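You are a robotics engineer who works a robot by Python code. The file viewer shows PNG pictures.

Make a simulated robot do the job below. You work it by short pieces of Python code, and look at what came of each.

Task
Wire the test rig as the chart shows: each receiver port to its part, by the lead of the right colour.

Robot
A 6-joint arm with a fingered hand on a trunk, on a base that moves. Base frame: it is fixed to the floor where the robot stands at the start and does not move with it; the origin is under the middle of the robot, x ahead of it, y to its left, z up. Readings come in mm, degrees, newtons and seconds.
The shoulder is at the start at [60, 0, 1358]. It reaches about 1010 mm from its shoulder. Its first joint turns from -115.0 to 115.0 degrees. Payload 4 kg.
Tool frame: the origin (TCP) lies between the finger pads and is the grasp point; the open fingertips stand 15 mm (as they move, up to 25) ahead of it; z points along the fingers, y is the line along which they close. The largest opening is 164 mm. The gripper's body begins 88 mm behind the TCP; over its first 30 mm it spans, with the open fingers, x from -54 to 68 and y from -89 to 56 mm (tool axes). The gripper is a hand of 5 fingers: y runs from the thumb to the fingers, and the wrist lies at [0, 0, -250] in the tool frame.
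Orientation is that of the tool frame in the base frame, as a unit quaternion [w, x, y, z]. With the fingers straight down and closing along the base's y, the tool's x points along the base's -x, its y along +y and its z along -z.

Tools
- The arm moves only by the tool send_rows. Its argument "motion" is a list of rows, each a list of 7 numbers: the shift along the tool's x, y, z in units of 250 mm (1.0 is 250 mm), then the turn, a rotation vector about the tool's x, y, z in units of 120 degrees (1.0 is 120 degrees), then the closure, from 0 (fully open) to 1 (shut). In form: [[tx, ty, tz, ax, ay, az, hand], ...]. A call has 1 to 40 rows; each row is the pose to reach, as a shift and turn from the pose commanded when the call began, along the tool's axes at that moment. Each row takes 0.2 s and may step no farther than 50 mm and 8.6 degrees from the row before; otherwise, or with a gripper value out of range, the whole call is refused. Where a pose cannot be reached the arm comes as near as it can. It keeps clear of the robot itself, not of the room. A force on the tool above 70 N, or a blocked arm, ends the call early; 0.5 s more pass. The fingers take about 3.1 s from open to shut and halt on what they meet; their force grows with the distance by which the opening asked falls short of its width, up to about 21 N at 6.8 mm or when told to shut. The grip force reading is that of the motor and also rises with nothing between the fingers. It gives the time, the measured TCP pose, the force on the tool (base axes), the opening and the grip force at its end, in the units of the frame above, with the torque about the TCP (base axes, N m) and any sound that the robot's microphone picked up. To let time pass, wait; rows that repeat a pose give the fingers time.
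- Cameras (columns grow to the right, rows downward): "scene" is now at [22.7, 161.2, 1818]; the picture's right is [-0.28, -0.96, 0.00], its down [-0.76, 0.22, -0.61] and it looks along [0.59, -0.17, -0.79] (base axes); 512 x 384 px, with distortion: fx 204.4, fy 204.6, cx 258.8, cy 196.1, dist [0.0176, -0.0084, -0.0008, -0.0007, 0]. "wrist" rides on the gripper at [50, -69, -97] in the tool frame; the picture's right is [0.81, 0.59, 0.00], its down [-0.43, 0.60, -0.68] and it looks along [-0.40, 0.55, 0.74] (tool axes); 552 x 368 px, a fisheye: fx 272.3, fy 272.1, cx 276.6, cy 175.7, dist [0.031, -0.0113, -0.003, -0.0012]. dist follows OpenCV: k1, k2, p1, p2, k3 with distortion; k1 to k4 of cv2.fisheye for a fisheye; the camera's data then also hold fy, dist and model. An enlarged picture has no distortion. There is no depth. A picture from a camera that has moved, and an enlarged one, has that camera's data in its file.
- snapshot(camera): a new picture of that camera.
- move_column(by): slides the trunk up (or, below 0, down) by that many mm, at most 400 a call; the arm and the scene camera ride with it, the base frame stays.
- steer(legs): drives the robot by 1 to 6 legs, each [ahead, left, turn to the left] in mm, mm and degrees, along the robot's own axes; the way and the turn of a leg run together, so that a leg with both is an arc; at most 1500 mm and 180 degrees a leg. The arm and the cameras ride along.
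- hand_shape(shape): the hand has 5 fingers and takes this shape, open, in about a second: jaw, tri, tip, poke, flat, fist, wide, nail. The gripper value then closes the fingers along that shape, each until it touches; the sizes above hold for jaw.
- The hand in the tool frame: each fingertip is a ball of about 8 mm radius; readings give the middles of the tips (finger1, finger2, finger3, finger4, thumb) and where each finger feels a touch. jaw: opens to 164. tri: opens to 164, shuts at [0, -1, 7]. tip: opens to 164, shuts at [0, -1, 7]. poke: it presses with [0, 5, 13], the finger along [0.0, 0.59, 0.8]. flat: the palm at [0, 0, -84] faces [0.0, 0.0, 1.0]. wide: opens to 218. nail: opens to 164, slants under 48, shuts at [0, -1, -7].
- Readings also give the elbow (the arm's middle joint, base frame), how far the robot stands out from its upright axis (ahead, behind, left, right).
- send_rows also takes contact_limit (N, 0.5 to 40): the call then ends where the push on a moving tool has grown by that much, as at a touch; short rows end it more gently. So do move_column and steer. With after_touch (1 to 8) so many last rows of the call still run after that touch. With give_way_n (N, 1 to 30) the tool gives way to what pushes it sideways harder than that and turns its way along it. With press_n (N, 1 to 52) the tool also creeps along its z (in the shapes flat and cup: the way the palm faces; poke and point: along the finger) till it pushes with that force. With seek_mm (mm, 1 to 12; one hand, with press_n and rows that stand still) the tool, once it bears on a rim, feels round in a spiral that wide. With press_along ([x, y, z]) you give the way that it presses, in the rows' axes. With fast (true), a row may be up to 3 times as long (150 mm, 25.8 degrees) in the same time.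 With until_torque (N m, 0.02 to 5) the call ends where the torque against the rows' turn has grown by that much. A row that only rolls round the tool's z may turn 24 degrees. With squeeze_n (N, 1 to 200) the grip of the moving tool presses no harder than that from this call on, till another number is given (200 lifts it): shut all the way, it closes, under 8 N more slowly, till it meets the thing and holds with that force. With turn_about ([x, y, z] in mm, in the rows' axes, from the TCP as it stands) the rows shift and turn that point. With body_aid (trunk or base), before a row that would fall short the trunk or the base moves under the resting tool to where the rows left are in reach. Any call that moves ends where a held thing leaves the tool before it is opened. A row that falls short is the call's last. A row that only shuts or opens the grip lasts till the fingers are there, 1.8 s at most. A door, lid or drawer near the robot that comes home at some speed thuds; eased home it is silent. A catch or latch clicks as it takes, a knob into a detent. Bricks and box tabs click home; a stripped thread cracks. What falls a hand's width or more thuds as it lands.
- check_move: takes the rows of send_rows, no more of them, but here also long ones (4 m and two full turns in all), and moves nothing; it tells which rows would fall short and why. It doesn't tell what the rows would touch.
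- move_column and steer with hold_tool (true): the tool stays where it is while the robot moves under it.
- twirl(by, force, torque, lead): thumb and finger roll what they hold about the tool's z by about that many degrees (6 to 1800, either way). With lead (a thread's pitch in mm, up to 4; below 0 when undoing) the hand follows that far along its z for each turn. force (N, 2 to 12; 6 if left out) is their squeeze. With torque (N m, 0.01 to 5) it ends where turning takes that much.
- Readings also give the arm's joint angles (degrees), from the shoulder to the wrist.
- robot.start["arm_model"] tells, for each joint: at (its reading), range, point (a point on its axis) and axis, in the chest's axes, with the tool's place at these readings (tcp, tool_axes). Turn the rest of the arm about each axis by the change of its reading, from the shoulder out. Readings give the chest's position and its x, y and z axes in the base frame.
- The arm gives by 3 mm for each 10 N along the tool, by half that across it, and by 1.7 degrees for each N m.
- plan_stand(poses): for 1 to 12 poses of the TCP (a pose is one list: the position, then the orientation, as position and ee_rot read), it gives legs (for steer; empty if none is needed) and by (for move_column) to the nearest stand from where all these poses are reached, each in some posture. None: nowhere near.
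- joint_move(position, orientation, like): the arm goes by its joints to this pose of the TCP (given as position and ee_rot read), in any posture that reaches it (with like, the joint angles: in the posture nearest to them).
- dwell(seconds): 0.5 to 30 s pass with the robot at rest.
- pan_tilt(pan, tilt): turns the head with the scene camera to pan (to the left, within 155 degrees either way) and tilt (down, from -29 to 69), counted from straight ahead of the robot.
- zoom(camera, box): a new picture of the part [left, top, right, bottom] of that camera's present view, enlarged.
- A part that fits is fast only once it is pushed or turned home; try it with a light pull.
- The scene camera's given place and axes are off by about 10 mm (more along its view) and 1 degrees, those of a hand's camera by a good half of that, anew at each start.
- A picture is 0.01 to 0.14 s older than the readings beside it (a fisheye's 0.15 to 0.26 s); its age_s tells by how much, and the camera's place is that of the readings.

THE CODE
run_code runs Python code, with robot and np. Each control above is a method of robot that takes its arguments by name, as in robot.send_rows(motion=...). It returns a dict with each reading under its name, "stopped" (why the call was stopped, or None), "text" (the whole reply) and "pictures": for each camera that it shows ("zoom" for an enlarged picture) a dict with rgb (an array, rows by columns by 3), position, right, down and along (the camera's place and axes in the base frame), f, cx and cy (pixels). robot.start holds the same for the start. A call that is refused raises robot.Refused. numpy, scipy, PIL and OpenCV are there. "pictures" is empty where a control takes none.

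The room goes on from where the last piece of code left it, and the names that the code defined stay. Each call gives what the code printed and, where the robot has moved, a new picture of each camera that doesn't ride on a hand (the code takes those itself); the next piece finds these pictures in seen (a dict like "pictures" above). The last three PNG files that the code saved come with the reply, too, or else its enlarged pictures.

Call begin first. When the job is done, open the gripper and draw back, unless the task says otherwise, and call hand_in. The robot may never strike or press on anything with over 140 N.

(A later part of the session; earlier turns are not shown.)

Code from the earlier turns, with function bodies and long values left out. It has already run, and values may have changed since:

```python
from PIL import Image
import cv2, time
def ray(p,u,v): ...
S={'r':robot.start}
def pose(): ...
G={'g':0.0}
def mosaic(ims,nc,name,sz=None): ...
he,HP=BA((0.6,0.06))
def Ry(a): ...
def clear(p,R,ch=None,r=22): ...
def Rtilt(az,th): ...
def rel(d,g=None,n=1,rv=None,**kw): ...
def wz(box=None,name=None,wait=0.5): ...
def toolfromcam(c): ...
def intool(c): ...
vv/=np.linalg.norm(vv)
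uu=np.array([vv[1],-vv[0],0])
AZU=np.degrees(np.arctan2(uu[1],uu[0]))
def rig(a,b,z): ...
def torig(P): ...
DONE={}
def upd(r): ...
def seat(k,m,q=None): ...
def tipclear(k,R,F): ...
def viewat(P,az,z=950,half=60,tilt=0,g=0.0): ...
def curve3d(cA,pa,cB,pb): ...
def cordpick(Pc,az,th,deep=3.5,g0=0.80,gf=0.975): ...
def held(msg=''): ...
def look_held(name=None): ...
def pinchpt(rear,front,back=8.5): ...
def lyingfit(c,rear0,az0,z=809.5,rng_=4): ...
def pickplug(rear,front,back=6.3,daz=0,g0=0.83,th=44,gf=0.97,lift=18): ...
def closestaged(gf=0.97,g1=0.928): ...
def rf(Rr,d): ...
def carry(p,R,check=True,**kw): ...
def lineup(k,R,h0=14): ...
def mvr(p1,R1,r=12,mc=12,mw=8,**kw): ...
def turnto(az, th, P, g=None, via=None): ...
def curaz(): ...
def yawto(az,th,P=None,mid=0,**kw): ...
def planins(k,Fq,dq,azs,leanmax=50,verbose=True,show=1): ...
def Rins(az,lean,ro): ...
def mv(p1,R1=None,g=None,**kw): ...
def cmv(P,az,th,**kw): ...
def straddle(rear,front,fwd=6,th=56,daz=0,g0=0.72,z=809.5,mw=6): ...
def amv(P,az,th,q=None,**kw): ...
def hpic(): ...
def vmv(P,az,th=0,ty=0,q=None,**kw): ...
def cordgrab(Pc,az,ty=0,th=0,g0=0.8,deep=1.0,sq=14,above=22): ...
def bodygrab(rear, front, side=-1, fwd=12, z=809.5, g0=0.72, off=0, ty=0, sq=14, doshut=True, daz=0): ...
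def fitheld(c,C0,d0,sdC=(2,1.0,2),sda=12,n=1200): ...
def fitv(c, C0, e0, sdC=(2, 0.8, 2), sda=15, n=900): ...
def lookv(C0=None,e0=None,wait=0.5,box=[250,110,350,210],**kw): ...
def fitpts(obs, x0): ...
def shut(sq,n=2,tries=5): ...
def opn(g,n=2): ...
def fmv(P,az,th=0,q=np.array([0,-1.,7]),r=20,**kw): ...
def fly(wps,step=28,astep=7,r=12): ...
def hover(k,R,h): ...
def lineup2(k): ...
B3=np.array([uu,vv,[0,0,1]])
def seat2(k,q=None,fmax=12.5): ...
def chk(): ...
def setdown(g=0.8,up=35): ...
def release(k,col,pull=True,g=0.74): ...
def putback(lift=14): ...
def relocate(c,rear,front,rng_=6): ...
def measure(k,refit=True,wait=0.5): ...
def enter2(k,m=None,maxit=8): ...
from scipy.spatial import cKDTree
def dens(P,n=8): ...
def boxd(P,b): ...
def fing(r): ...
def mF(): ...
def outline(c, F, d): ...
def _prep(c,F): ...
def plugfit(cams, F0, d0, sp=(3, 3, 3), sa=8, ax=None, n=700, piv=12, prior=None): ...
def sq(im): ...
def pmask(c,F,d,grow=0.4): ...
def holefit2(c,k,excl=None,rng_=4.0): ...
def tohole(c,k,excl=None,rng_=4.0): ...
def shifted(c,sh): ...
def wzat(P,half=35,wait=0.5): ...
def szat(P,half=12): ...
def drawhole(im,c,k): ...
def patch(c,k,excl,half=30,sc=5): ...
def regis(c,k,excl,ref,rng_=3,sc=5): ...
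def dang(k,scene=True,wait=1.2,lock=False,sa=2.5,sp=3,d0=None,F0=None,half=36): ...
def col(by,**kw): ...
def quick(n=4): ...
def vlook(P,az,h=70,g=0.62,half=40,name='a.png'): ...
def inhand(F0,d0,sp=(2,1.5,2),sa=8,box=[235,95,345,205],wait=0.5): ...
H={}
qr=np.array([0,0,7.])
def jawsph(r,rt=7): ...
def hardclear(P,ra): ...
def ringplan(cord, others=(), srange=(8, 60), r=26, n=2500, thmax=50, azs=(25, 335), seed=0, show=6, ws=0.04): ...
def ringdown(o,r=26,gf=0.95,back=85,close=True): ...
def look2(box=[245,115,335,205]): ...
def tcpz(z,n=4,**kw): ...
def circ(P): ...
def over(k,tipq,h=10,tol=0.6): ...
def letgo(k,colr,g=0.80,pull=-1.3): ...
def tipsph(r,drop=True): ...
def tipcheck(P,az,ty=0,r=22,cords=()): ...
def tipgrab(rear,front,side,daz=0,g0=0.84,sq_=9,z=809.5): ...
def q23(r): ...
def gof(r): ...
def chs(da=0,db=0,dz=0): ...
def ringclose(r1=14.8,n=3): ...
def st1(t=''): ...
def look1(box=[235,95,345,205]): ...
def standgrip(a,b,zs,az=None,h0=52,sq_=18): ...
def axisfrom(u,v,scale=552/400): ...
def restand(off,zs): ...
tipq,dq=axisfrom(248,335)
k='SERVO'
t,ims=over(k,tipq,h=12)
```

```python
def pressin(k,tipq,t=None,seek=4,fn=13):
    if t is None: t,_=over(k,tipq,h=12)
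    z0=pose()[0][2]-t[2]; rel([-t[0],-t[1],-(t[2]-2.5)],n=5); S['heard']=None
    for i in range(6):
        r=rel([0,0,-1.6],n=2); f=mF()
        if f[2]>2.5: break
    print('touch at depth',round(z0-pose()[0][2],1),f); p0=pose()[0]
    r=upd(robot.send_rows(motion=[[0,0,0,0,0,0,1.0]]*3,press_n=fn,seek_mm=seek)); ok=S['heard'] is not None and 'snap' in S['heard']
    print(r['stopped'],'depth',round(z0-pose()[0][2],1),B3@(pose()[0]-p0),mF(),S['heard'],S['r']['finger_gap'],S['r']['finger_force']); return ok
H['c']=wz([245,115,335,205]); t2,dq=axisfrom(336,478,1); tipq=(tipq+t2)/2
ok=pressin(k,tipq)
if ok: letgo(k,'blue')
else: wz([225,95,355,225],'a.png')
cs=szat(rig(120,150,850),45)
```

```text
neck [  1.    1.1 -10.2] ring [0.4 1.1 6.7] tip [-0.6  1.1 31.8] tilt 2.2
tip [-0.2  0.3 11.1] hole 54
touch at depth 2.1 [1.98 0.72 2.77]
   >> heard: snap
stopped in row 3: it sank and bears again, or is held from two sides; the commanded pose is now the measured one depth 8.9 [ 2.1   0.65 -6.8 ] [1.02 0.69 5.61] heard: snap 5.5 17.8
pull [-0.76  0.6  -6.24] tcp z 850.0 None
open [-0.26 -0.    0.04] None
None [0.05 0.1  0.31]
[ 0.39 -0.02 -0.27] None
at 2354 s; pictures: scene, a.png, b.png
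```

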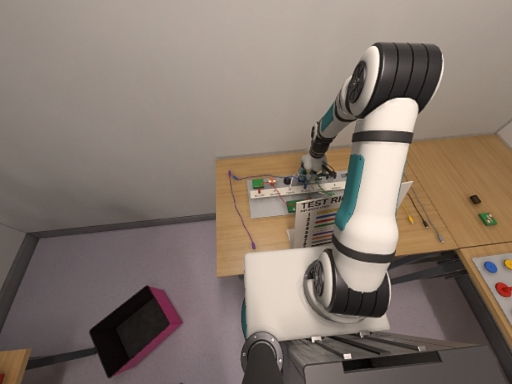

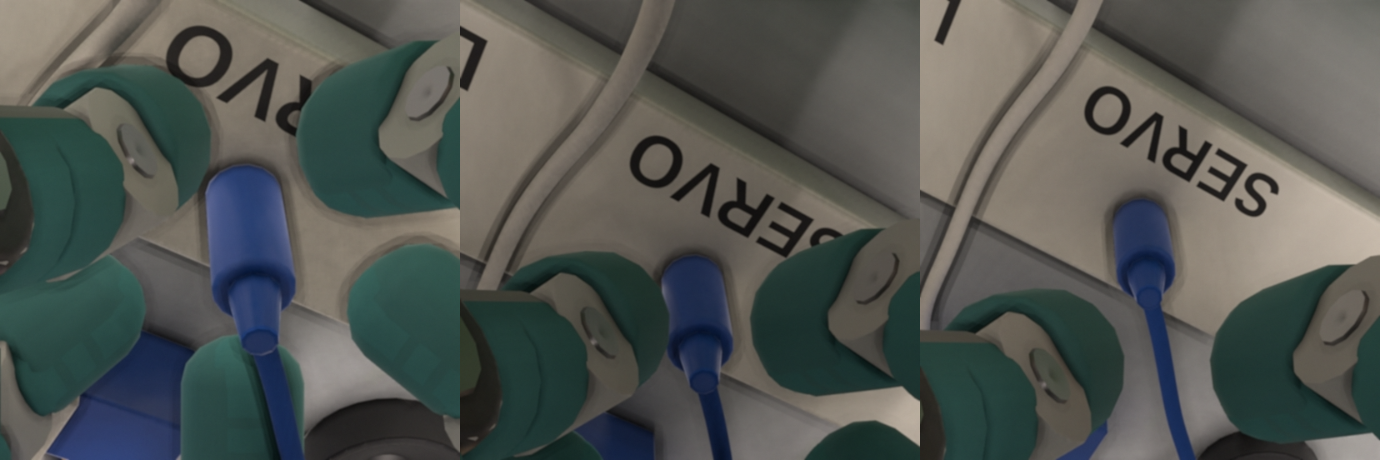

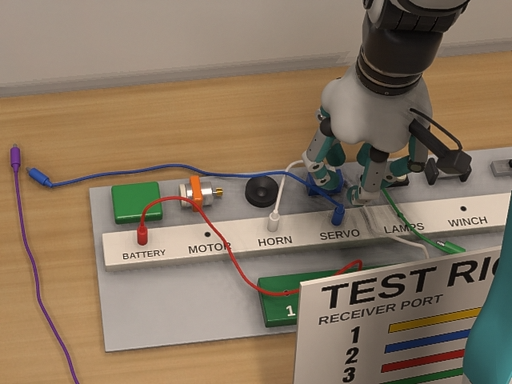

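```python
def letgo(k,colr,g=0.80,pull=-0.8):
    S['heard']=None
    for i in range(7):
        f=mF()
        if f[2]<pull: break
        rel([0,0,0.7 if f[2]>3 else 0.35],n=2)
    print('pull',mF(),'tcp z',pose()[0][2],S['heard']); opn(g,3); c1=wz([225,95,355,225]); print('open',mF(),S['r'].get('touch'))
    r=rel([0,0,30],n=6,contact_limit=2.5); print(r['stopped'],mF()); c2=wz([225,45,355,175],wait=0)
    r=rel([0,0,45],n=5); print(mF(),S['heard']); c3=wzat(HP[k]+[0,0,15],60,0)
    if S['heard'] is None: DONE[k]=colr
    mosaic([c1['rgb'],c2['rgb'],c3['rgb']],3,'a.png',(460,460))
rel([0,0,70],n=5)
Pw=rig(150,200,835)
cB=viewat(Pw,175,z=1020,half=115,tilt=0)
cA=viewat(Pw,50,z=1020,half=115,tilt=3)
mosaic([cA['rgb'],cB['rgb']],2,'a.png'); print(torig(cA['position']),torig(cB['position']))
```

```text
[ 284.44  242.38 1121.76] [  25.94  299.95 1119.27]
at 2363 s; pictures: scene, a.png
```

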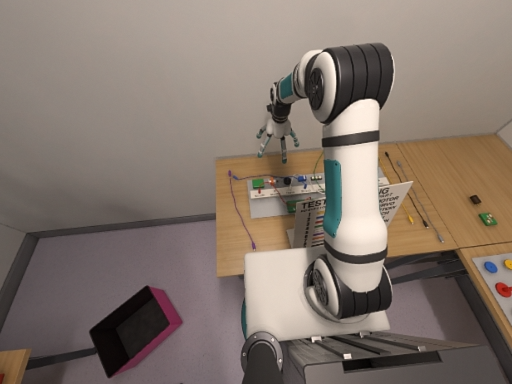

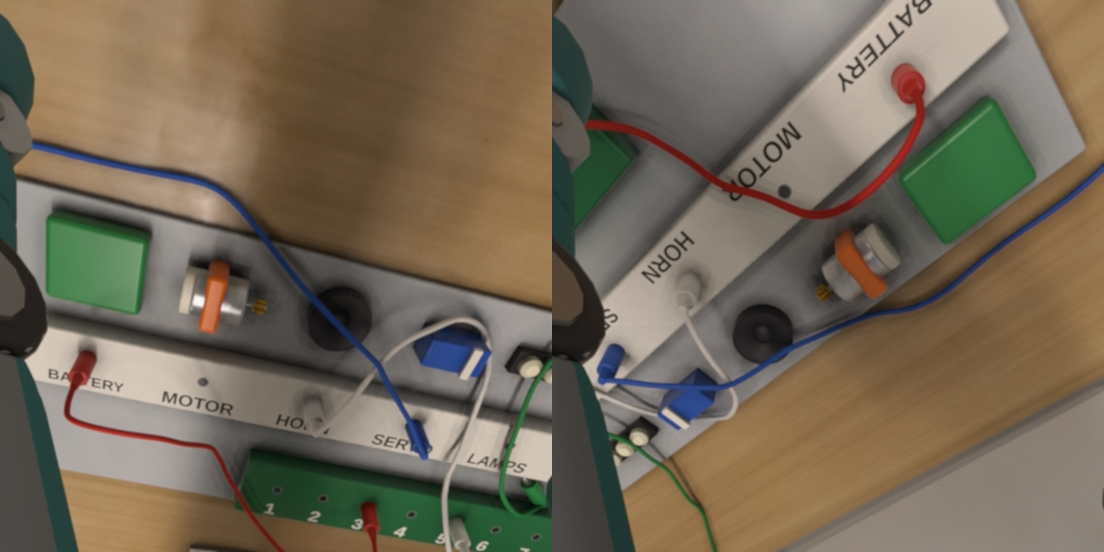

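```python
bb=[(53,381),(90,384),(130,386),(170,386),(190,379),(215,362),(245,346),(280,330),(312,316),(345,311),(375,302),(405,280),(440,248),(490,214),(550,167)]
BLc=curve3d(cA,[(40,147),(100,162),(160,174),(200,181),(232,198),(258,228),(285,265),(315,302),(350,336),(378,364),(398,400),(420,445)],cB,bb); print(BLc.round(1))
wb=[(135,310),(143,335),(160,362),(175,385),(184,403),(176,415),(150,418),(110,411),(75,403),(45,394)]
WHc=curve3d(cA,[(325,428),(350,396),(378,365),(410,341),(445,324),(472,321),(488,345),(487,378),(476,415),(458,452)],cB,wb); print(WHc.round(1))
rb=[(366,98),(368,125),(352,160),(322,190),(290,210),(262,215),(220,203),(175,188),(130,158),(85,134),(40,124)]
RDc=curve3d(cA,[(70,395),(68,415),(95,428),(140,437),(190,443),(213,450),(232,485),(255,520)],cB,rb); print(RDc.round(1))
```

```text
[[198.6 339.8 804.6   0.2]
 [198.9 307.7 804.7   0.2]
 [201.2 274.7 806.2   0.1]
 [202.8 252.6 805.6   0.1]
 [198.1 233.  804.8   0.1]
 [186.3 214.9 807.6   0.1]
 [172.9 195.  818.8   0. ]
 [160.6 173.9 831.8   0.2]
 [150.4 149.9 844.2   0. ]
 [141.8 130.7 854.4   0.1]
 [123.1 110.8 858.2   0.1]
 [ 93.3  82.1 858.5   0.1]]
[[103.6 152.6 874.9   0. ]
 [113.9 137.1 850.7   0. ]
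 [136.7 126.9 845.8   0. ]
 [158.7 117.2 850.3   0. ]
 [167.1  94.5 834.6   0.1]
 [166.9  71.3 819.3   0.1]
 [149.5  46.6 809.    0.1]
 [127.2  35.9 812.1   0.1]
 [102.8  34.7 823.    0. ]
 [ 92.6  56.4 853.7   3.5]]
[[ 91.3 301.  875.7   0. ]
 [ 90.4 297.6 892.3   0. ]
 [ 93.2 281.  901.9   0. ]
 [ 91.  257.  899.7   0.1]
 [ 70.7 228.5 873.2   0.1]
 [ 48.6 210.9 850.1   0. ]
 [  8.5 188.9 839.1   0. ]
 [  2.2 179.8 858.1  11.5]]
at 2363 s; pictures: none, as the robot has not moved
```

```python
cordB=BLc[2:,:3]; sl=np.r_[0,np.cumsum(np.linalg.norm(np.diff(cordB,axis=0),axis=1))]; print(sl.round(0))
WHc[0,:3]=[92,150,862]; WHc[-1,:3]=[70,28,835]
res=ringplan(cordB,[RDc[:7,:3],WHc[:,:3]],srange=(75,150),r=24,ws=0.0,n=2500,thmax=52)
```

```text
[  0.  22.  42.  64.  91. 118. 147. 170. 198. 239.]
score s az th ty | angle cord hard other | point | m chart
[[ -2.3 128.8 213.4  -0.4   9.7  59.2   2.7   4.    2.8 156.9 165.1 836.3  41.3 183. ]
 [ -2.5 127.5 284.9 -12.6   1.   55.7   2.2   3.2   1.9 157.3 166.2 835.8  41.1 182. ]
 [ -2.7 129.9 213.4  -2.7   6.2  59.    2.5   4.    2.2 156.5 164.2 836.8  47.5 188. ]
 [ -2.8 127.6  70.2   8.5  -5.8  56.7   2.3   2.9   1.7 157.3 166.1 835.8  44.3 185. ]
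 [ -3.  130.4 140.5   5.6   2.8  60.5   2.2   4.3   2.2 156.3 163.8 837.   45.6 187. ]
 [ -3.2 127.1 282.8 -16.5   2.2  53.3   2.    1.8   1.  157.4 166.5 835.6  37.2 178. ]]
at 2363 s; pictures: none, as the robot has not moved
```

```python
o=list(res[3]); o[3]=12
def ringdown(o,r=24,gf=0.925,back=70,close=True):
    s,az,th,ty=o[1:5]; Pt=rig(*o[9:12]); R=Rtilt(AZU+az,th)@Ry(ty); q=np.array([0,0,6.5]); z=R[:,2]
    opn((90-r)/83); top=Pt-z*back
    if abs(curaz()-az%360)>50: yawto(az,0,np.r_[top[:2],max(top[2]+40,pose()[0][2])])
    mv(top-R@q,R); c0=wz([200,50,400,250]); p,R_=toolfromcam(c0); e=(top-(p+R_@q))*0.7; print('corr',B3@e)
    rel(e+z*(back-30),n=6); r_=rel(z*30,n=8,contact_limit=3); c1=wz([215,65,375,225]); print(r_['stopped'],S['r'].get('touch'),mF())
    ims=[c0['rgb'],c1['rgb']]
    if close:
        upd(robot.send_rows(motion=[[0,0,0,0,0,0,float(g)] for g in np.linspace(G['g'],gf,4)[1:]],squeeze_n=3)); G['g']=gf
        c2=wz([215,65,375,225]); ims.append(c2['rgb']); st1('closed')
    mosaic(ims,3,'a.png',(460,460))
ringdown(o); cs=szat(rig(150,160,850),16)
```

```text
corr [ 0.73 -1.07 -1.72]
None None [-0.25  0.02  0.42]
closed None 11.7 0.0 None [[8.8, 11.9, 7.2], [0.0, -13.7, 7.4]]
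at 2376 s; pictures: scene, a.png, b.png
```

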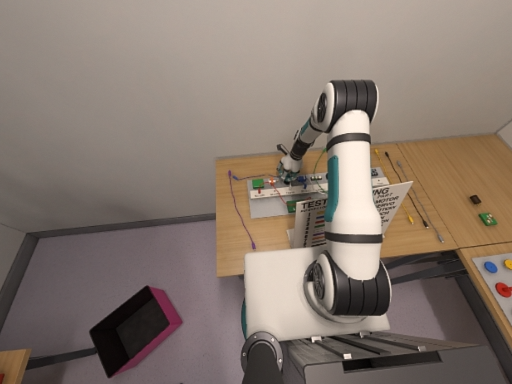

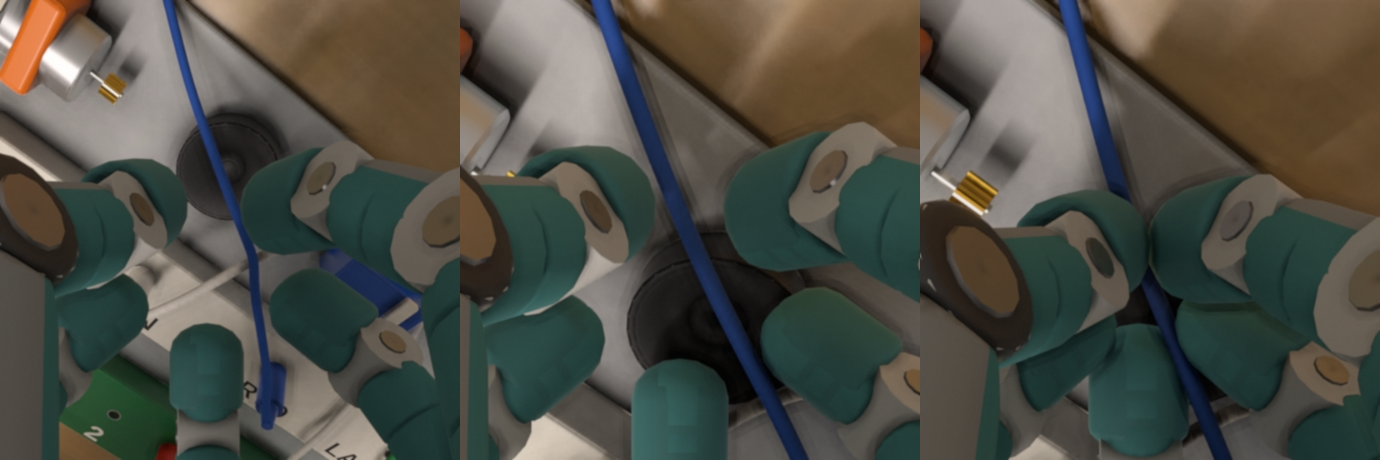

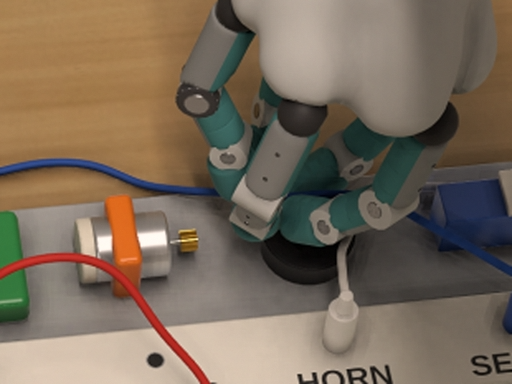

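```python
def strip(A,az,Ds,z,th=30,haz=None,flim=1.5,step=10):
    ims=[]; haz=az if haz is None else haz; a0,b0,_=torig(A)
    for D in Ds:
        hd=np.sqrt(D*D-(z-A[2])**2); P=rig(a0+hd*np.cos(np.radians(az)),b0+hd*np.sin(np.radians(az)),z)
        for tr in range(2):
            r=vmv(P,haz,th,0,qr,step=step,astep=4,quiet=True) if False else vmv(P,haz,th,0,qr,step=step,astep=4)
            if not r['stopped']: break
        f=mF(); print(round(np.linalg.norm(pose()[0]+pose()[1]@qr-A)),f,S['r']['finger_gap'],S['r']['finger_force'],S['heard']); ims.append(wz([215,65,365,215],wait=0)['rgb'])
        if np.linalg.norm(f)>flim or S['heard']: break
    mosaic(ims,min(len(ims),4),'a.png',(400,400))
S['heard']=None; AS=HP['SERVO']+[0,0,33]
rel([0,0,28],n=5); strip(AS,64,[170,250,300,325],885,th=30,haz=66)
cs=szat(rig(180,280,850),45)
```

```text
170 [ 0.3   0.17 -0.6 ] 11.3 0.1 None
253 [ 0.36  0.01 -0.08] 11.3 0.0 None
299 [ 0.19 -0.02  0.03] 11.3 0.0 None
325 [-0.01  0.09 -0.03] 11.3 0.1 None
at 2386 s; pictures: scene, a.png, b.png
```

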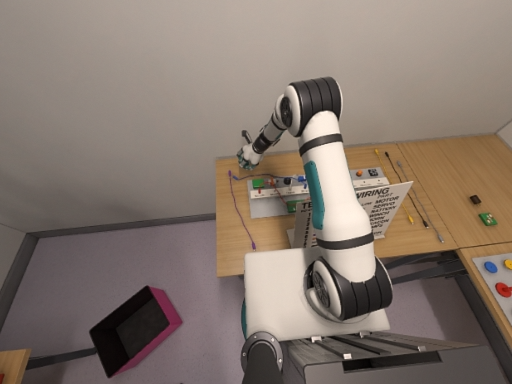

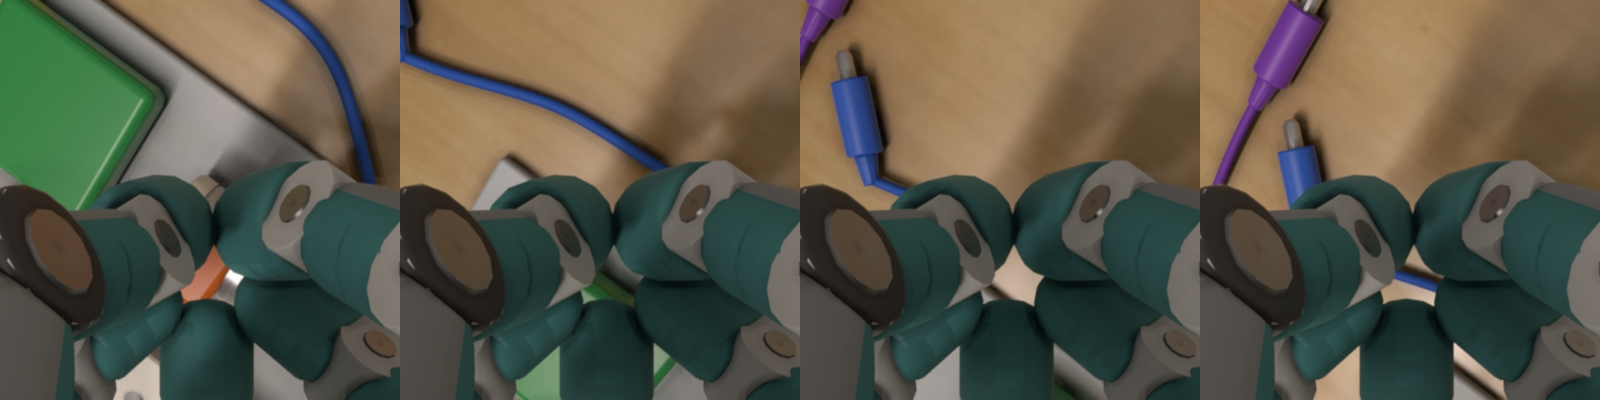

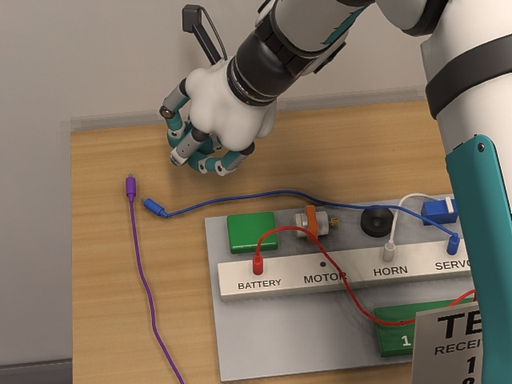

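```python
rel([0,0,80]-uu*40-vv*60,n=5)
Pw=rig(155,180,835)
cA=viewat(Pw,50,z=990,half=85,tilt=3)
cB=viewat(Pw,175,z=990,half=85,tilt=0)
mosaic([cA['rgb'],cB['rgb']],2,'a.png'); print(torig(cA['position']),torig(cB['position']))
```

```text
[ 279.18  216.71 1090.65] [  40.21  268.77 1087.74]
at 2394 s; pictures: scene, a.png
```

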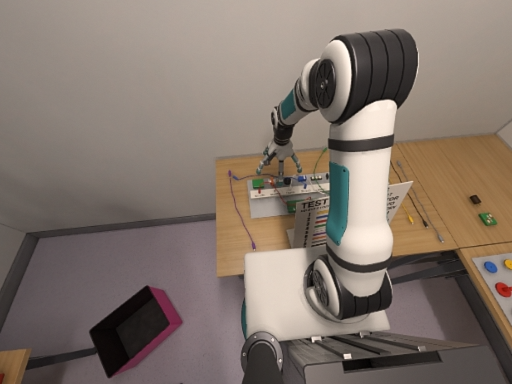

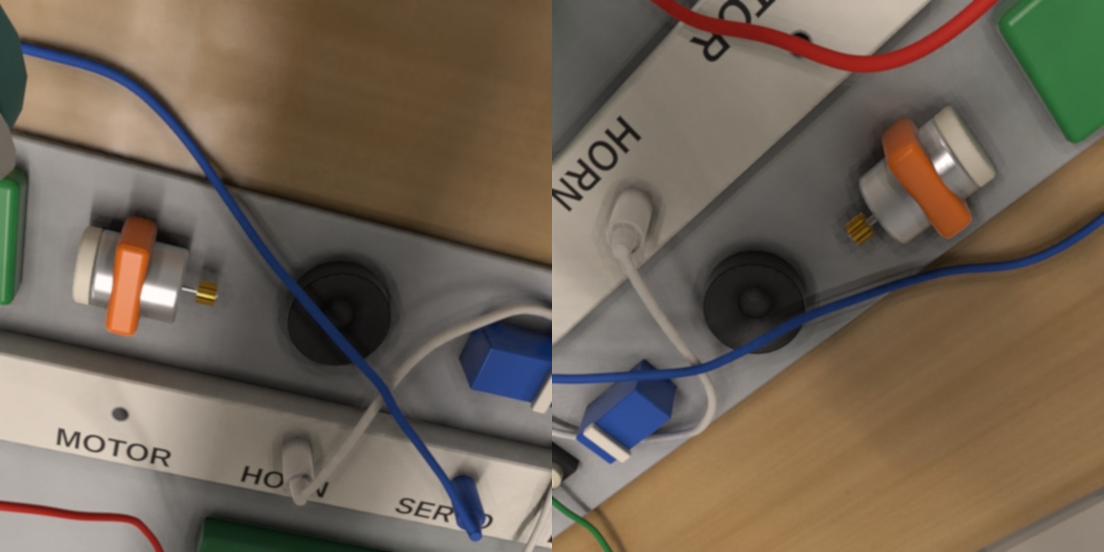

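```python
bb=[(0,379),(50,378),(100,375),(145,370),(175,359),(210,341),(250,320),(300,298),(350,282),(400,271),(450,266),(490,255),(525,235),(550,217)]
BLc=curve3d(cA,[(100,69),(150,100),(185,140),(215,180),(250,230),(285,275),(320,318),(355,355),(385,392),(420,440)],cB,bb); print(BLc.round(1))
C=dens(BLc[:,:3],12); i=np.argmin(abs(C[:,1]-172)); t=C[i-8]-C[i+8]; t/=np.linalg.norm(t); azc=np.degrees(np.arctan2(t[1],t[0])); print(C[i],azc,np.degrees(np.arcsin(-t[2])))
for th in (15,22,28):
    R=B3@Rtilt(AZU+azc,th); Pt=C[i]+[0,0,-1.5]; h=jawsph(22); P=h[:,:3]@R.T+Pt-R@[0,0,6.5]
    print(th,round(hardclear(P,h[:,3]),1),[round((cKDTree(dens(c_)).query(P)[0]-h[:,3]-2.25).min(),1) for c_ in (BLc[:,:3],WHc[:,:3])])
```

```text
[[208.6 253.3 804.1   0.1]
 [203.1 235.5 803.7   0.1]
 [193.5 221.5 804.6   0. ]
 [183.7 208.2 808.1   0.1]
 [172.1 192.4 815.9   0. ]
 [162.3 176.7 824.4   0.1]
 [153.5 161.  834.2   0.1]
 [146.5 146.1 842.5   0. ]
 [138.5 132.4 849.9   0. ]
 [123.1 113.1 852.7   0.1]]
[159.87 172.41 827.07] 60.08099194860246 27.509290129488374
15 -7.0 [np.float64(3.8), np.float64(-4.8)]
22 -7.0 [np.float64(5.9), np.float64(-10.7)]
28 -7.0 [np.float64(7.3), np.float64(-8.6)]
at 2394 s; pictures: none, as the robot has not moved
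```

```python
o=[0,0,62,22,0,0,0,0,0,153,160,833.3]
ringdown(o,r=21,gf=0.95); im=np.array(Image.open('a.png'))
r=rel([0,0,18],n=4)
if r['stopped']: rel([0,0,18],n=4)
st1(); c=wz([215,65,375,225]); cs=szat(rig(150,160,850),16); mosaic([im[:,460:920],im[:,920:],cv2.resize(c['rgb'],(460,460))],3,'a.png')
```

```text
corr [ 0.44 -0.92 -1.61]
stopped in row 8: the force on the tool changed by as much as was asked; the commanded pose now lies on the row's line, as far along as the tool got [None, None, [-8.0, 18.6, 16.1], None, None] [-0.52 -0.11  2.41]
closed None 8.4 0.0 None [[7.8, 11.0, 7.3], [0.2, -13.7, 6.6]]
 None 8.3 0.0 None [[6.9, 8.6, 6.4], [0.2, -13.7, 6.6]]
at 2415 s; pictures: scene, b.png, a.png
```

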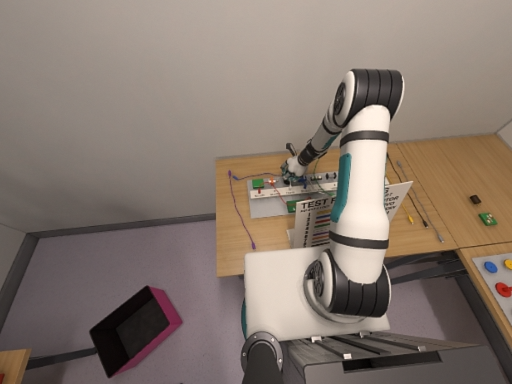

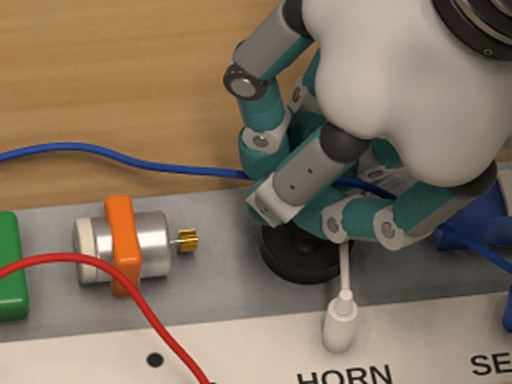

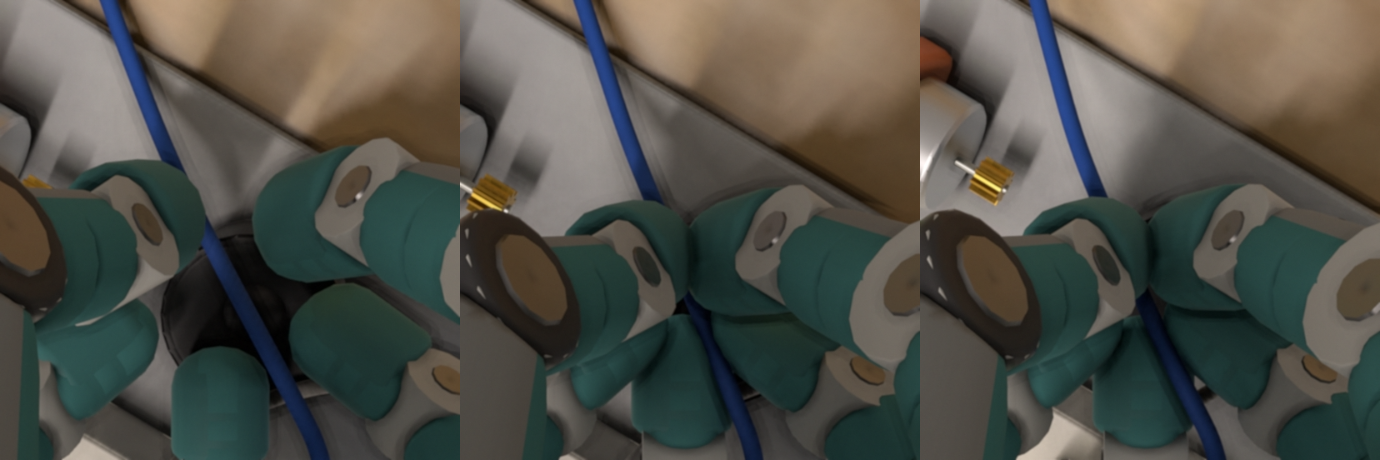

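```python
S['heard']=None; rel([0,0,15],n=3); strip(AS,64,[170,250,300,325],885,th=30,haz=66)
cs=szat(rig(180,280,850),45)
```

```text
170 [-0.26 -0.97 -0.13] 8.3 0.0 None
252 [-0.62  0.19 -0.25] 8.3 0.0 None
300 [-0.06 -0.83 -0.18] 8.2 0.1 None
323 [-0.22 -0.24 -0.28] 8.6 0.0 None
at 2426 s; pictures: scene, a.png, b.png
```

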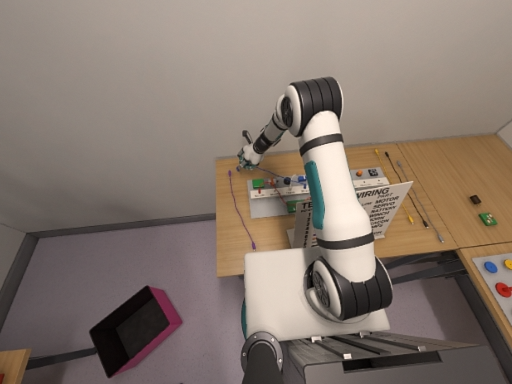

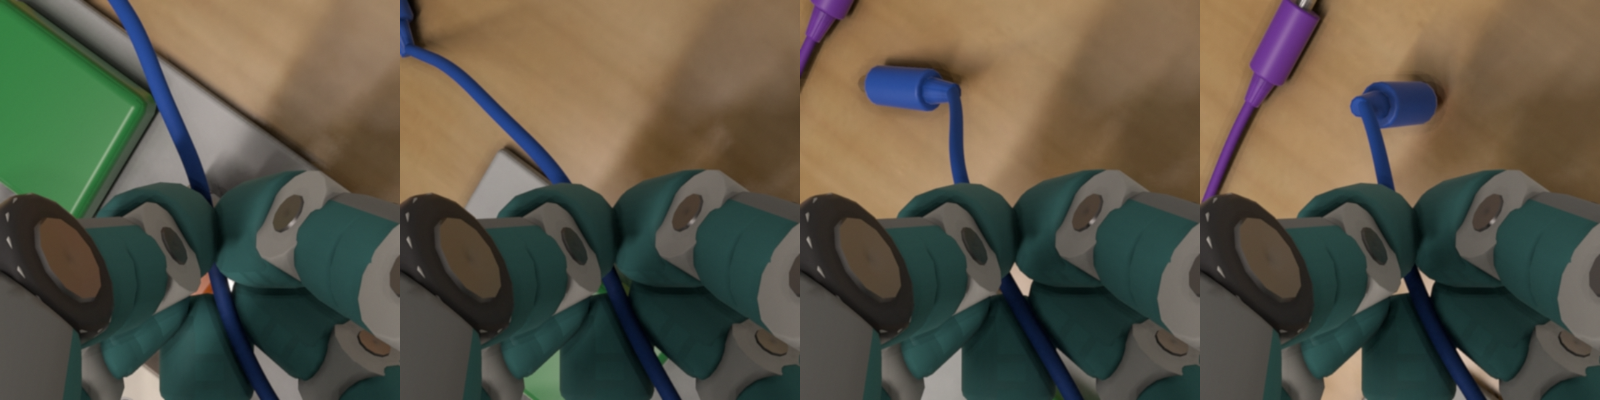

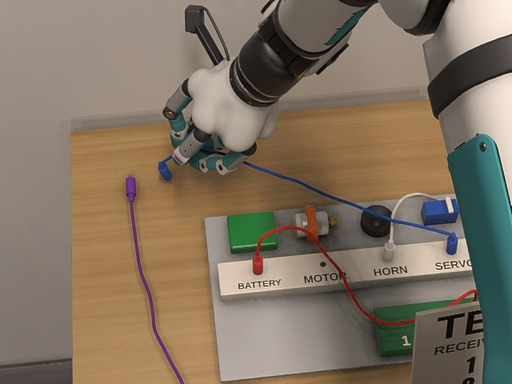

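```python
strip(AS,65,[345,357,365,371],888,th=22,haz=66,flim=1.3,step=6); cs=szat(pose()[0]+[0,0,-15],14)
```

```text
346 [-1.09 -1.68 -0.75] 8.7 0.2 None
at 2428 s; pictures: scene, a.png, b.png
```

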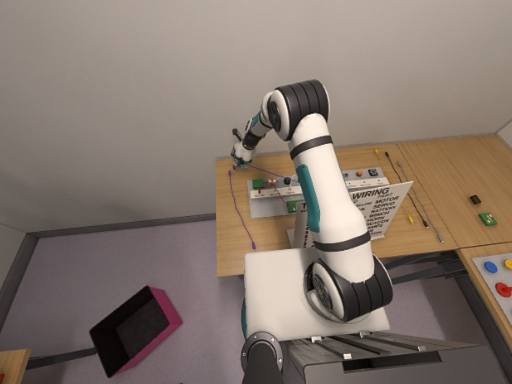

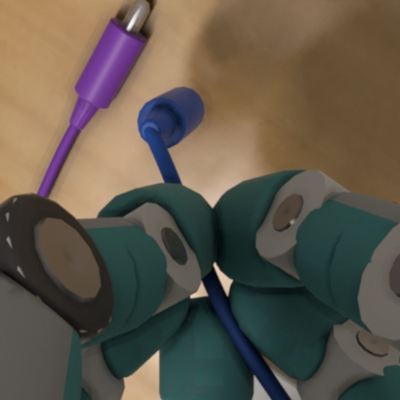

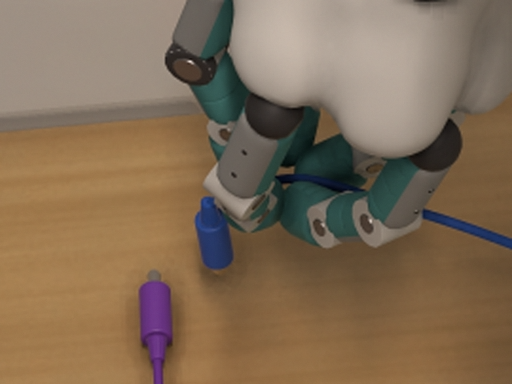

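```python
strip(AS,65,[346,356,364,370],888,th=40,haz=66,flim=1.5,step=5); cs=szat(pose()[0]+[0,0,-15],14)
```

```text
345 [-0.59 -1.02 -0.01] 8.1 0.0 None
358 [-0.31 -0.82  0.21] 8.2 0.1 None
362 [-0.07 -0.2  -0.13] 8.6 0.0 None
372 [-0.08 -0.09 -0.05] 8.3 0.1 None
at 2435 s; pictures: scene, a.png, b.png
```

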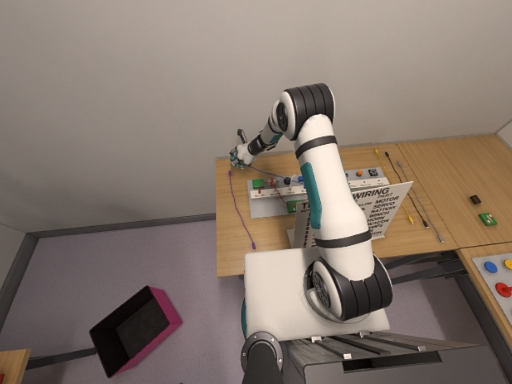

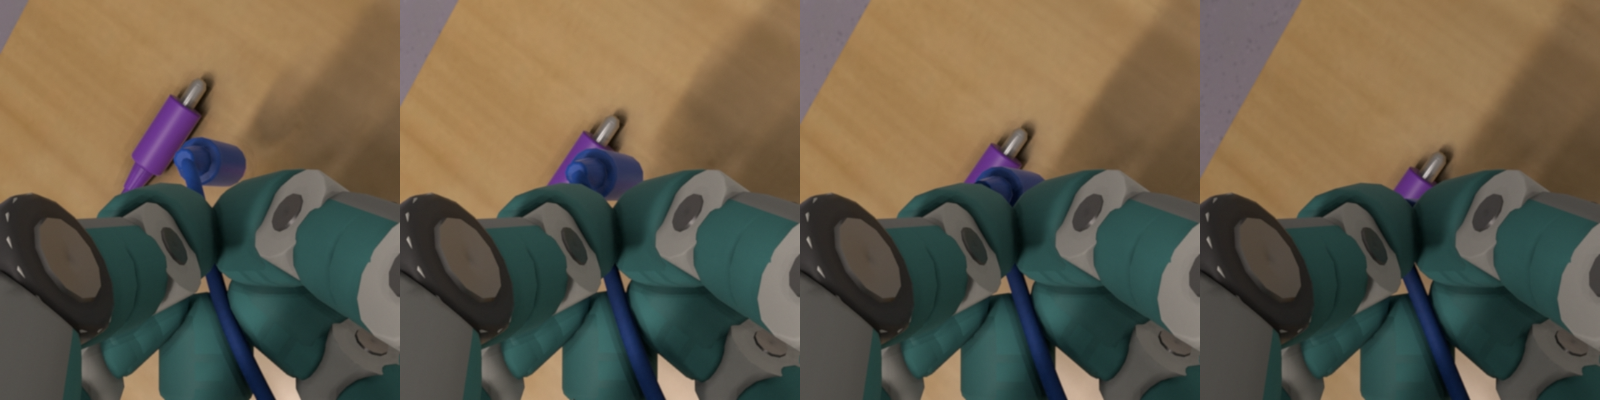

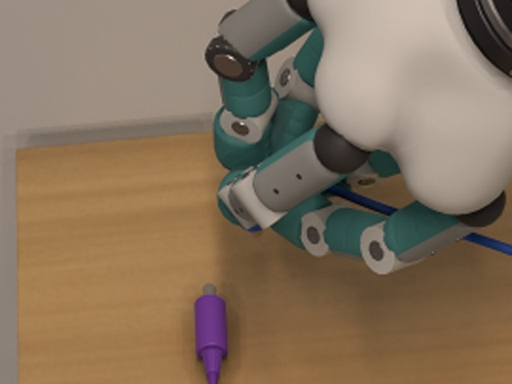

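```python
def snug(A,n=6,flim=0.9,step=4):
    ims=[]
    for i in range(n):
        P=pose()[0]+pose()[1]@qr; u=(P-A)/np.linalg.norm(P-A); rel(u*step,n=3); f=mF(); T=-(B3@u)@f
        print(round(np.linalg.norm(pose()[0]+pose()[1]@qr-A)),'tension',round(T,2),S['r']['finger_gap'],S['r']['finger_force'],S['r'].get('touch')); ims.append(wz([245,115,335,205],wait=0)['rgb'])
        if T>flim: break
    return ims
ims=snug(AS,5); mosaic(ims,len(ims),'a.png',(320,320))
```

```text
375 tension 0.49 8.4 0.1 None
379 tension 0.26 8.4 0.0 None
382 tension 0.75 8.4 0.0 None
386 tension 0.53 8.8 0.0 None
390 tension 0.68 8.5 0.0 None
at 2443 s; pictures: scene, a.png
```

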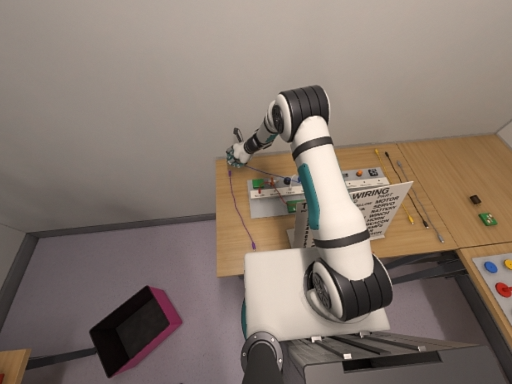

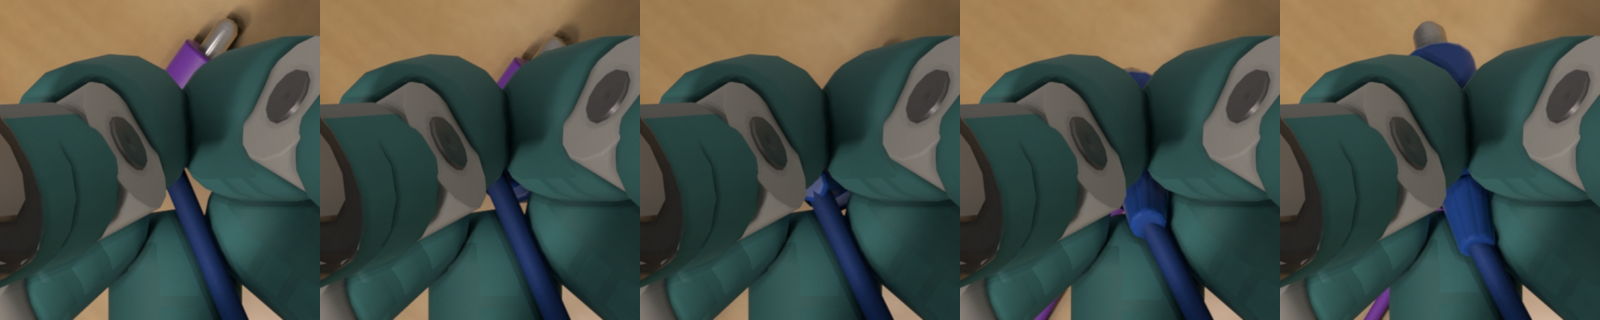

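```python
vmv(rig(232,385,885),66,20,0,qr,step=8,astep=4); vmv(rig(228,365,875),66,0,0,qr,step=8,astep=4)
standgrip(228,362,803,az=66)
for az in range(30,331,30):
    R=Rtilt(AZU+az,0); print(az,clear(HP['2']+[0,0,24],R,r=24))
```

```text
stopped in row 6: the force on the tool changed by as much as was asked; the commanded pose now lies on the row's line, as far along as the tool got 40.7 [ 0.23  0.19 -0.02] [None, [5.1, 10.1, 11.0], None, None, None]
Traceback (most recent call last):
  File "code355", line 3, in <module>
    standgrip(228,362,803,az=66)
    ~~~~~~~~~^^^^^^^^^^^^^^^^^^^
  File "code339", line 11, in standgrip
    if r['stopped'] and pose()[0][2]-zs>35.5: mosaic(ims,len(ims),'a.png',(400,400)); raise RuntimeError('ring stuck')
                                                                                      ^^^^^^^^^^^^^^^^^^^^^^^^^^^^^^^^
RuntimeError: ring stuck
at 2454 s; pictures: scene, a.png
```

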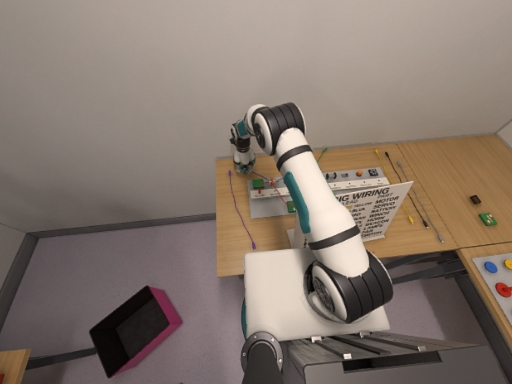

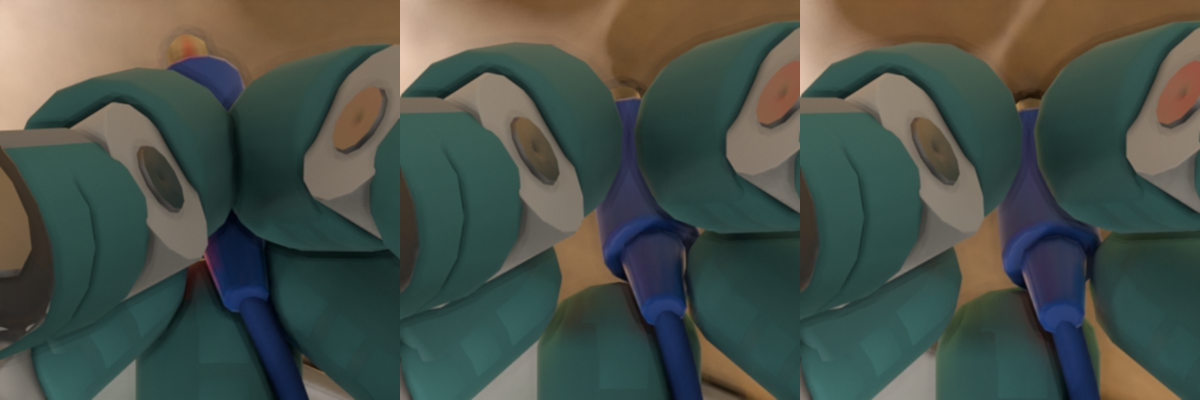

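```python
def finishgrip(zs,ims=None,sq_=18):
    ims=ims or []
    for tr in range(3):
        r=tcpz(zs+33,6,contact_limit=2.5); f=mF(); print(r['stopped'] is not None,round(pose()[0][2]-zs,1),f,S['r'].get('touch'))
        if not r['stopped'] or pose()[0][2]-zs<34: break
        if f[2]>1.5:
            tc=[t for t in (S['r'].get('touch') or []) if t is not None]
            if not tc: break
            e=np.mean(tc,0); e[2]=0; rel(pose()[1]@e/np.linalg.norm(e)*1.5+[0,0,1],n=1)
    ims.append(wz([245,115,335,205],wait=0)['rgb']); H['tipz']=pose()[0][2]-zs
    if H['tipz']>35.5: mosaic(ims,len(ims),'a.png',(400,400)); raise RuntimeError('ring stuck')
    shut(sq_); rel([0,0,14],n=4); c=wz([245,115,335,205]); H['c']=c; ims.append(c['rgb']); st1('held'); mosaic(ims,len(ims),'a.png',(400,400))
    assert S['r'].get('touch') and sum(t is not None for t in S['r']['touch'])>=4
def standgrip(a,b,zs,az=None,h0=52,sq_=18):
    ims=[]; az=curaz() if az is None else az
    vmv(rig(a,b,max(pose()[0][2]-7,zs+h0+3)),az,0,0,qr,step=12,astep=5); tcpz(zs+h0,5); ims.append(wz([245,115,335,205],wait=1.0)['rgb'])
    tcpz(zs+45,5)
    if G['g']>0.912: opn(0.90)
    ims.append(wz([245,115,335,205])['rgb']); finishgrip(zs,ims,sq_)
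finishgrip(803)
for az in range(30,331,30):
    R=Rtilt(AZU+az,0); print(az,clear(HP['2']+[0,0,24],R,r=24))
```

```text
False 32.6 [ 0.11 -0.   -0.05] None
shut gap 6.2 ff 18.5 f2 [7.1 9.7 5.8] f3 [-7.2  9.4  7.1]
[[5.7, -2.2, 7.0], [3.8, 5.2, 6.3], [-3.8, 5.4, 7.6], [-3.9, -1.7, 7.0], [0.0, -5.1, 6.3]] [-0.46 -0.2   0.  ]
held None 6.1 17.8 [[5.7, -1.7, 6.8], [3.2, 5.6, 5.4], [-3.9, 4.4, 7.8], [-5.0, -1.7, 7.2], [0.7, -5.4, 6.1]] [[7.1, 9.7, 5.8], [0.3, -9.7, 5.7]]
30 {'q': array([  7.,  42., 124.,   0.,  13., 141.]), 'm': 22.8, 'chart': 69.0, 'wall': 246.0, 'table': 34.8}
60 {'q': array([  7.,  42., 124.,   0.,  13., 111.]), 'm': 22.8, 'chart': 69.0, 'wall': 253.0, 'table': 34.8}
90 {'q': array([  7.,  42., 124.,   0.,  13.,  81.]), 'm': 22.8, 'chart': 69.0, 'wall': 281.0, 'table': 34.8}
120 {'q': array([  7.,  42., 124.,   0.,  13.,  51.]), 'm': 22.8, 'chart': 69.0, 'wall': 294.0, 'table': 34.8}
150 {'q': array([  7.,  42., 124.,   0.,  13.,  21.]), 'm': 22.8, 'chart': 69.0, 'wall': 289.0, 'table': 34.8}
180 {'q': array([  7.,  42., 124.,   0.,  13.,  -9.]), 'm': 22.8, 'chart': 62.0, 'wall': 300.0, 'table': 34.8}
210 {'q': array([  7.,  42., 124.,   0.,  13., -39.]), 'm': 22.8, 'chart': 52.0, 'wall': 289.0, 'table': 34.8}
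240 {'q': array([  7.,  42., 124.,   0.,  13., -69.]), 'm': 22.8, 'chart': 58.0, 'wall': 294.0, 'table': 34.8}
270 {'q': array([  7.,  42., 124.,   0.,  13., -99.]), 'm': 22.8, 'chart': 69.0, 'wall': 292.0, 'table': 34.8}
300 {'q': array([   7.,   42.,  124.,    0.,   13., -129.]), 'm': 22.8, 'chart': 69.0, 'wall': 290.0, 'table': 34.8}
330 {'q': array([   7.,   42.,  124.,    0.,   13., -159.]), 'm': 13.1, 'chart': 69.0, 'wall': 296.0, 'table': 34.8}
at 2459 s; pictures: scene, a.png
```

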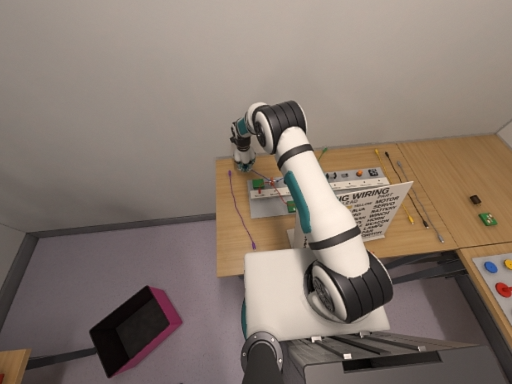

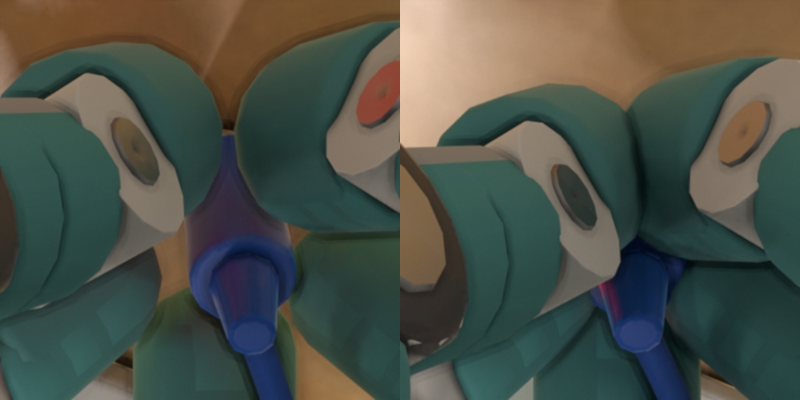

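```python
tipq,dq=axisfrom(239,335); k='2'; S['heard']=None
vmv(rig(228,330,935),70,0,0,qr,step=15); vmv(rig(235,190,945),120,0,0,qr,step=20); vmv(rig(170,120,950),170,0,0,qr,step=20); vmv(rig(50,114,945),180,0,0,qr,step=15); st1()
vmv(rig(42,114,872),180,0,0,qr,step=10); c0=wz([190,40,410,260]); print(mF())
r=rel(rig(0,114,866)-(pose()[0]+pose()[1]@qr),n=10,contact_limit=3); print(r['stopped'],mF(),S['heard'])
H['sh']=np.zeros(3); t,ims=over(k,tipq,h=12); st1(); print(mF())
cs=szat(rig(90,130,850),40); H['c']=wz([245,115,335,205],wait=0); mosaic([c0['rgb'],ims[-1],H['c']['rgb']],3,'a.png',(460,460))
```

```text
neck [ 1.2  0.1 -9.4] ring [0.1 1.4 6.7] tip [-1.5  3.4 32.4] tilt 5.8
 None 6.1 17.6 [[6.2, -1.8, 6.7], [3.7, 6.1, 5.7], [-4.4, 4.9, 7.6], [-5.5, -1.5, 7.0], [0.0, -5.9, 5.9]] [[7.1, 9.7, 5.8], [0.3, -9.7, 5.7]]
[ 0.16 -0.02 -0.02]
None [0.09 0.15 0.03] None
tip [ 2.   0.3 13.7] hole 80
tip [ 0.3 -0.3 11.8] hole 61
 None 6.1 17.9 [[5.3, -2.3, 6.7], [4.0, 6.3, 6.5], [-3.9, 5.1, 7.9], [-4.6, -0.5, 7.4], [-0.9, -5.3, 4.9]] [[7.1, 9.7, 5.8], [0.3, -9.7, 5.7]]
[ 0.91 -0.1   0.08]
at 2475 s; pictures: scene, b.png, a.png
```

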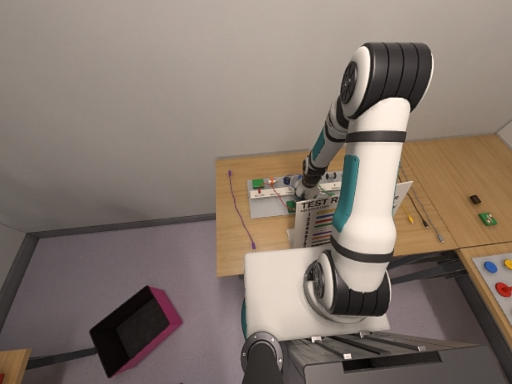

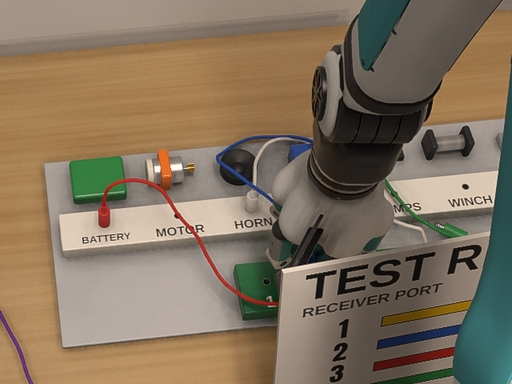

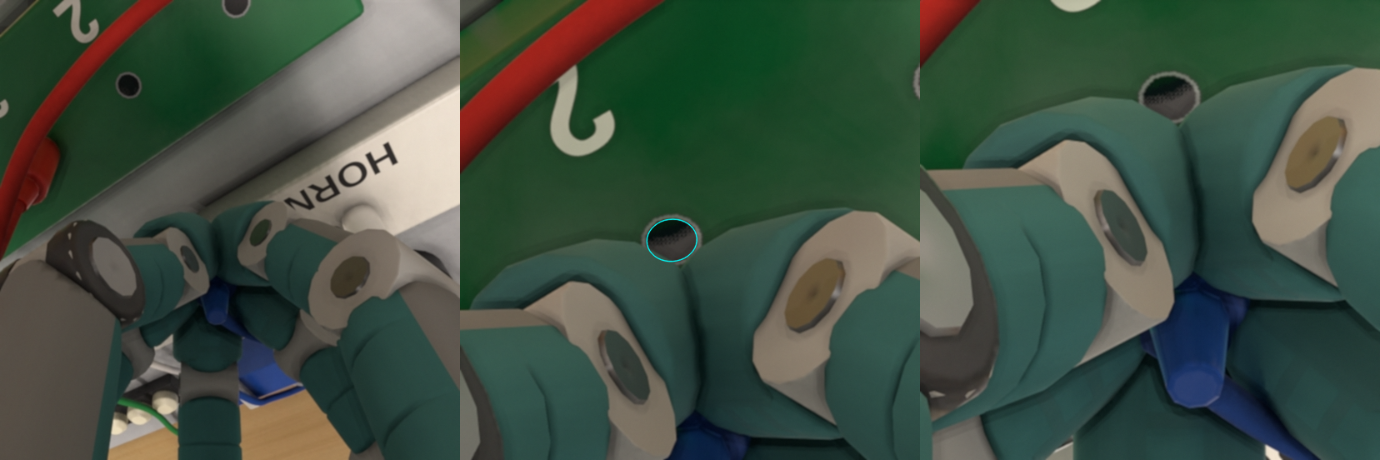

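```python
def axisfrom(u,v,scale=552/400):
    ct=intool(H['c']); zt=H['tipz']; o,r_=ray(ct,u*scale,v*scale); NK=o+r_*((zt-42)-o[2])/r_[2]
    ft=np.array(S['r']['fingertips']); tc=np.array([t for t in S['r']['touch'] if t is not None]); c2=circ(ft)[0]
    if len(tc)==5: c2=(c2+circ(tc)[0])/2
    ctr=np.r_[c2*0.8,6.7]; d=(ctr-NK)/np.linalg.norm(ctr-NK); tip=ctr+np.r_[d[:2]*26*0.7,zt-6.7]
    print('neck',NK.round(1),'ring',ctr.round(1),'tip',tip.round(1),'tilt',np.degrees(np.arccos(d[2])).round(1)); return tip,d
tipq,dq=axisfrom(276,387,1.2)
ok=pressin(k,tipq)
if ok: letgo(k,'blue',g=0.82)
else: wz([225,95,355,225],'a.png')
cs=szat(rig(90,130,850),40)
```

```text
neck [ 1.1  0.3 -9.4] ring [0.3 1.  6.7] tip [-0.5  1.7 32.6] tilt 3.5
tip [-1.4  0.7 11.6] hole 62
tip [-0.9  0.  12.6] hole 82
tip [ 0.2  0.7 13.7] hole 89
touch at depth -0.5 [-2.31  0.89  3.05]
   >> heard: snap
stopped in row 3: it sank and bears again, or is held from two sides; the commanded pose is now the measured one depth 6.5 [-0.59 -0.79 -7.  ] [-1.47  0.58  6.14] heard: snap 5.7 17.8
pull [ 0.54  1.01 -3.19] tcp z 850.9 None
open [-0.4   0.41  0.49] None
None [ 0.03  0.02 -0.17]
[ 0.32 -0.23  0.23] None
at 2500 s; pictures: scene, a.png, b.png
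```

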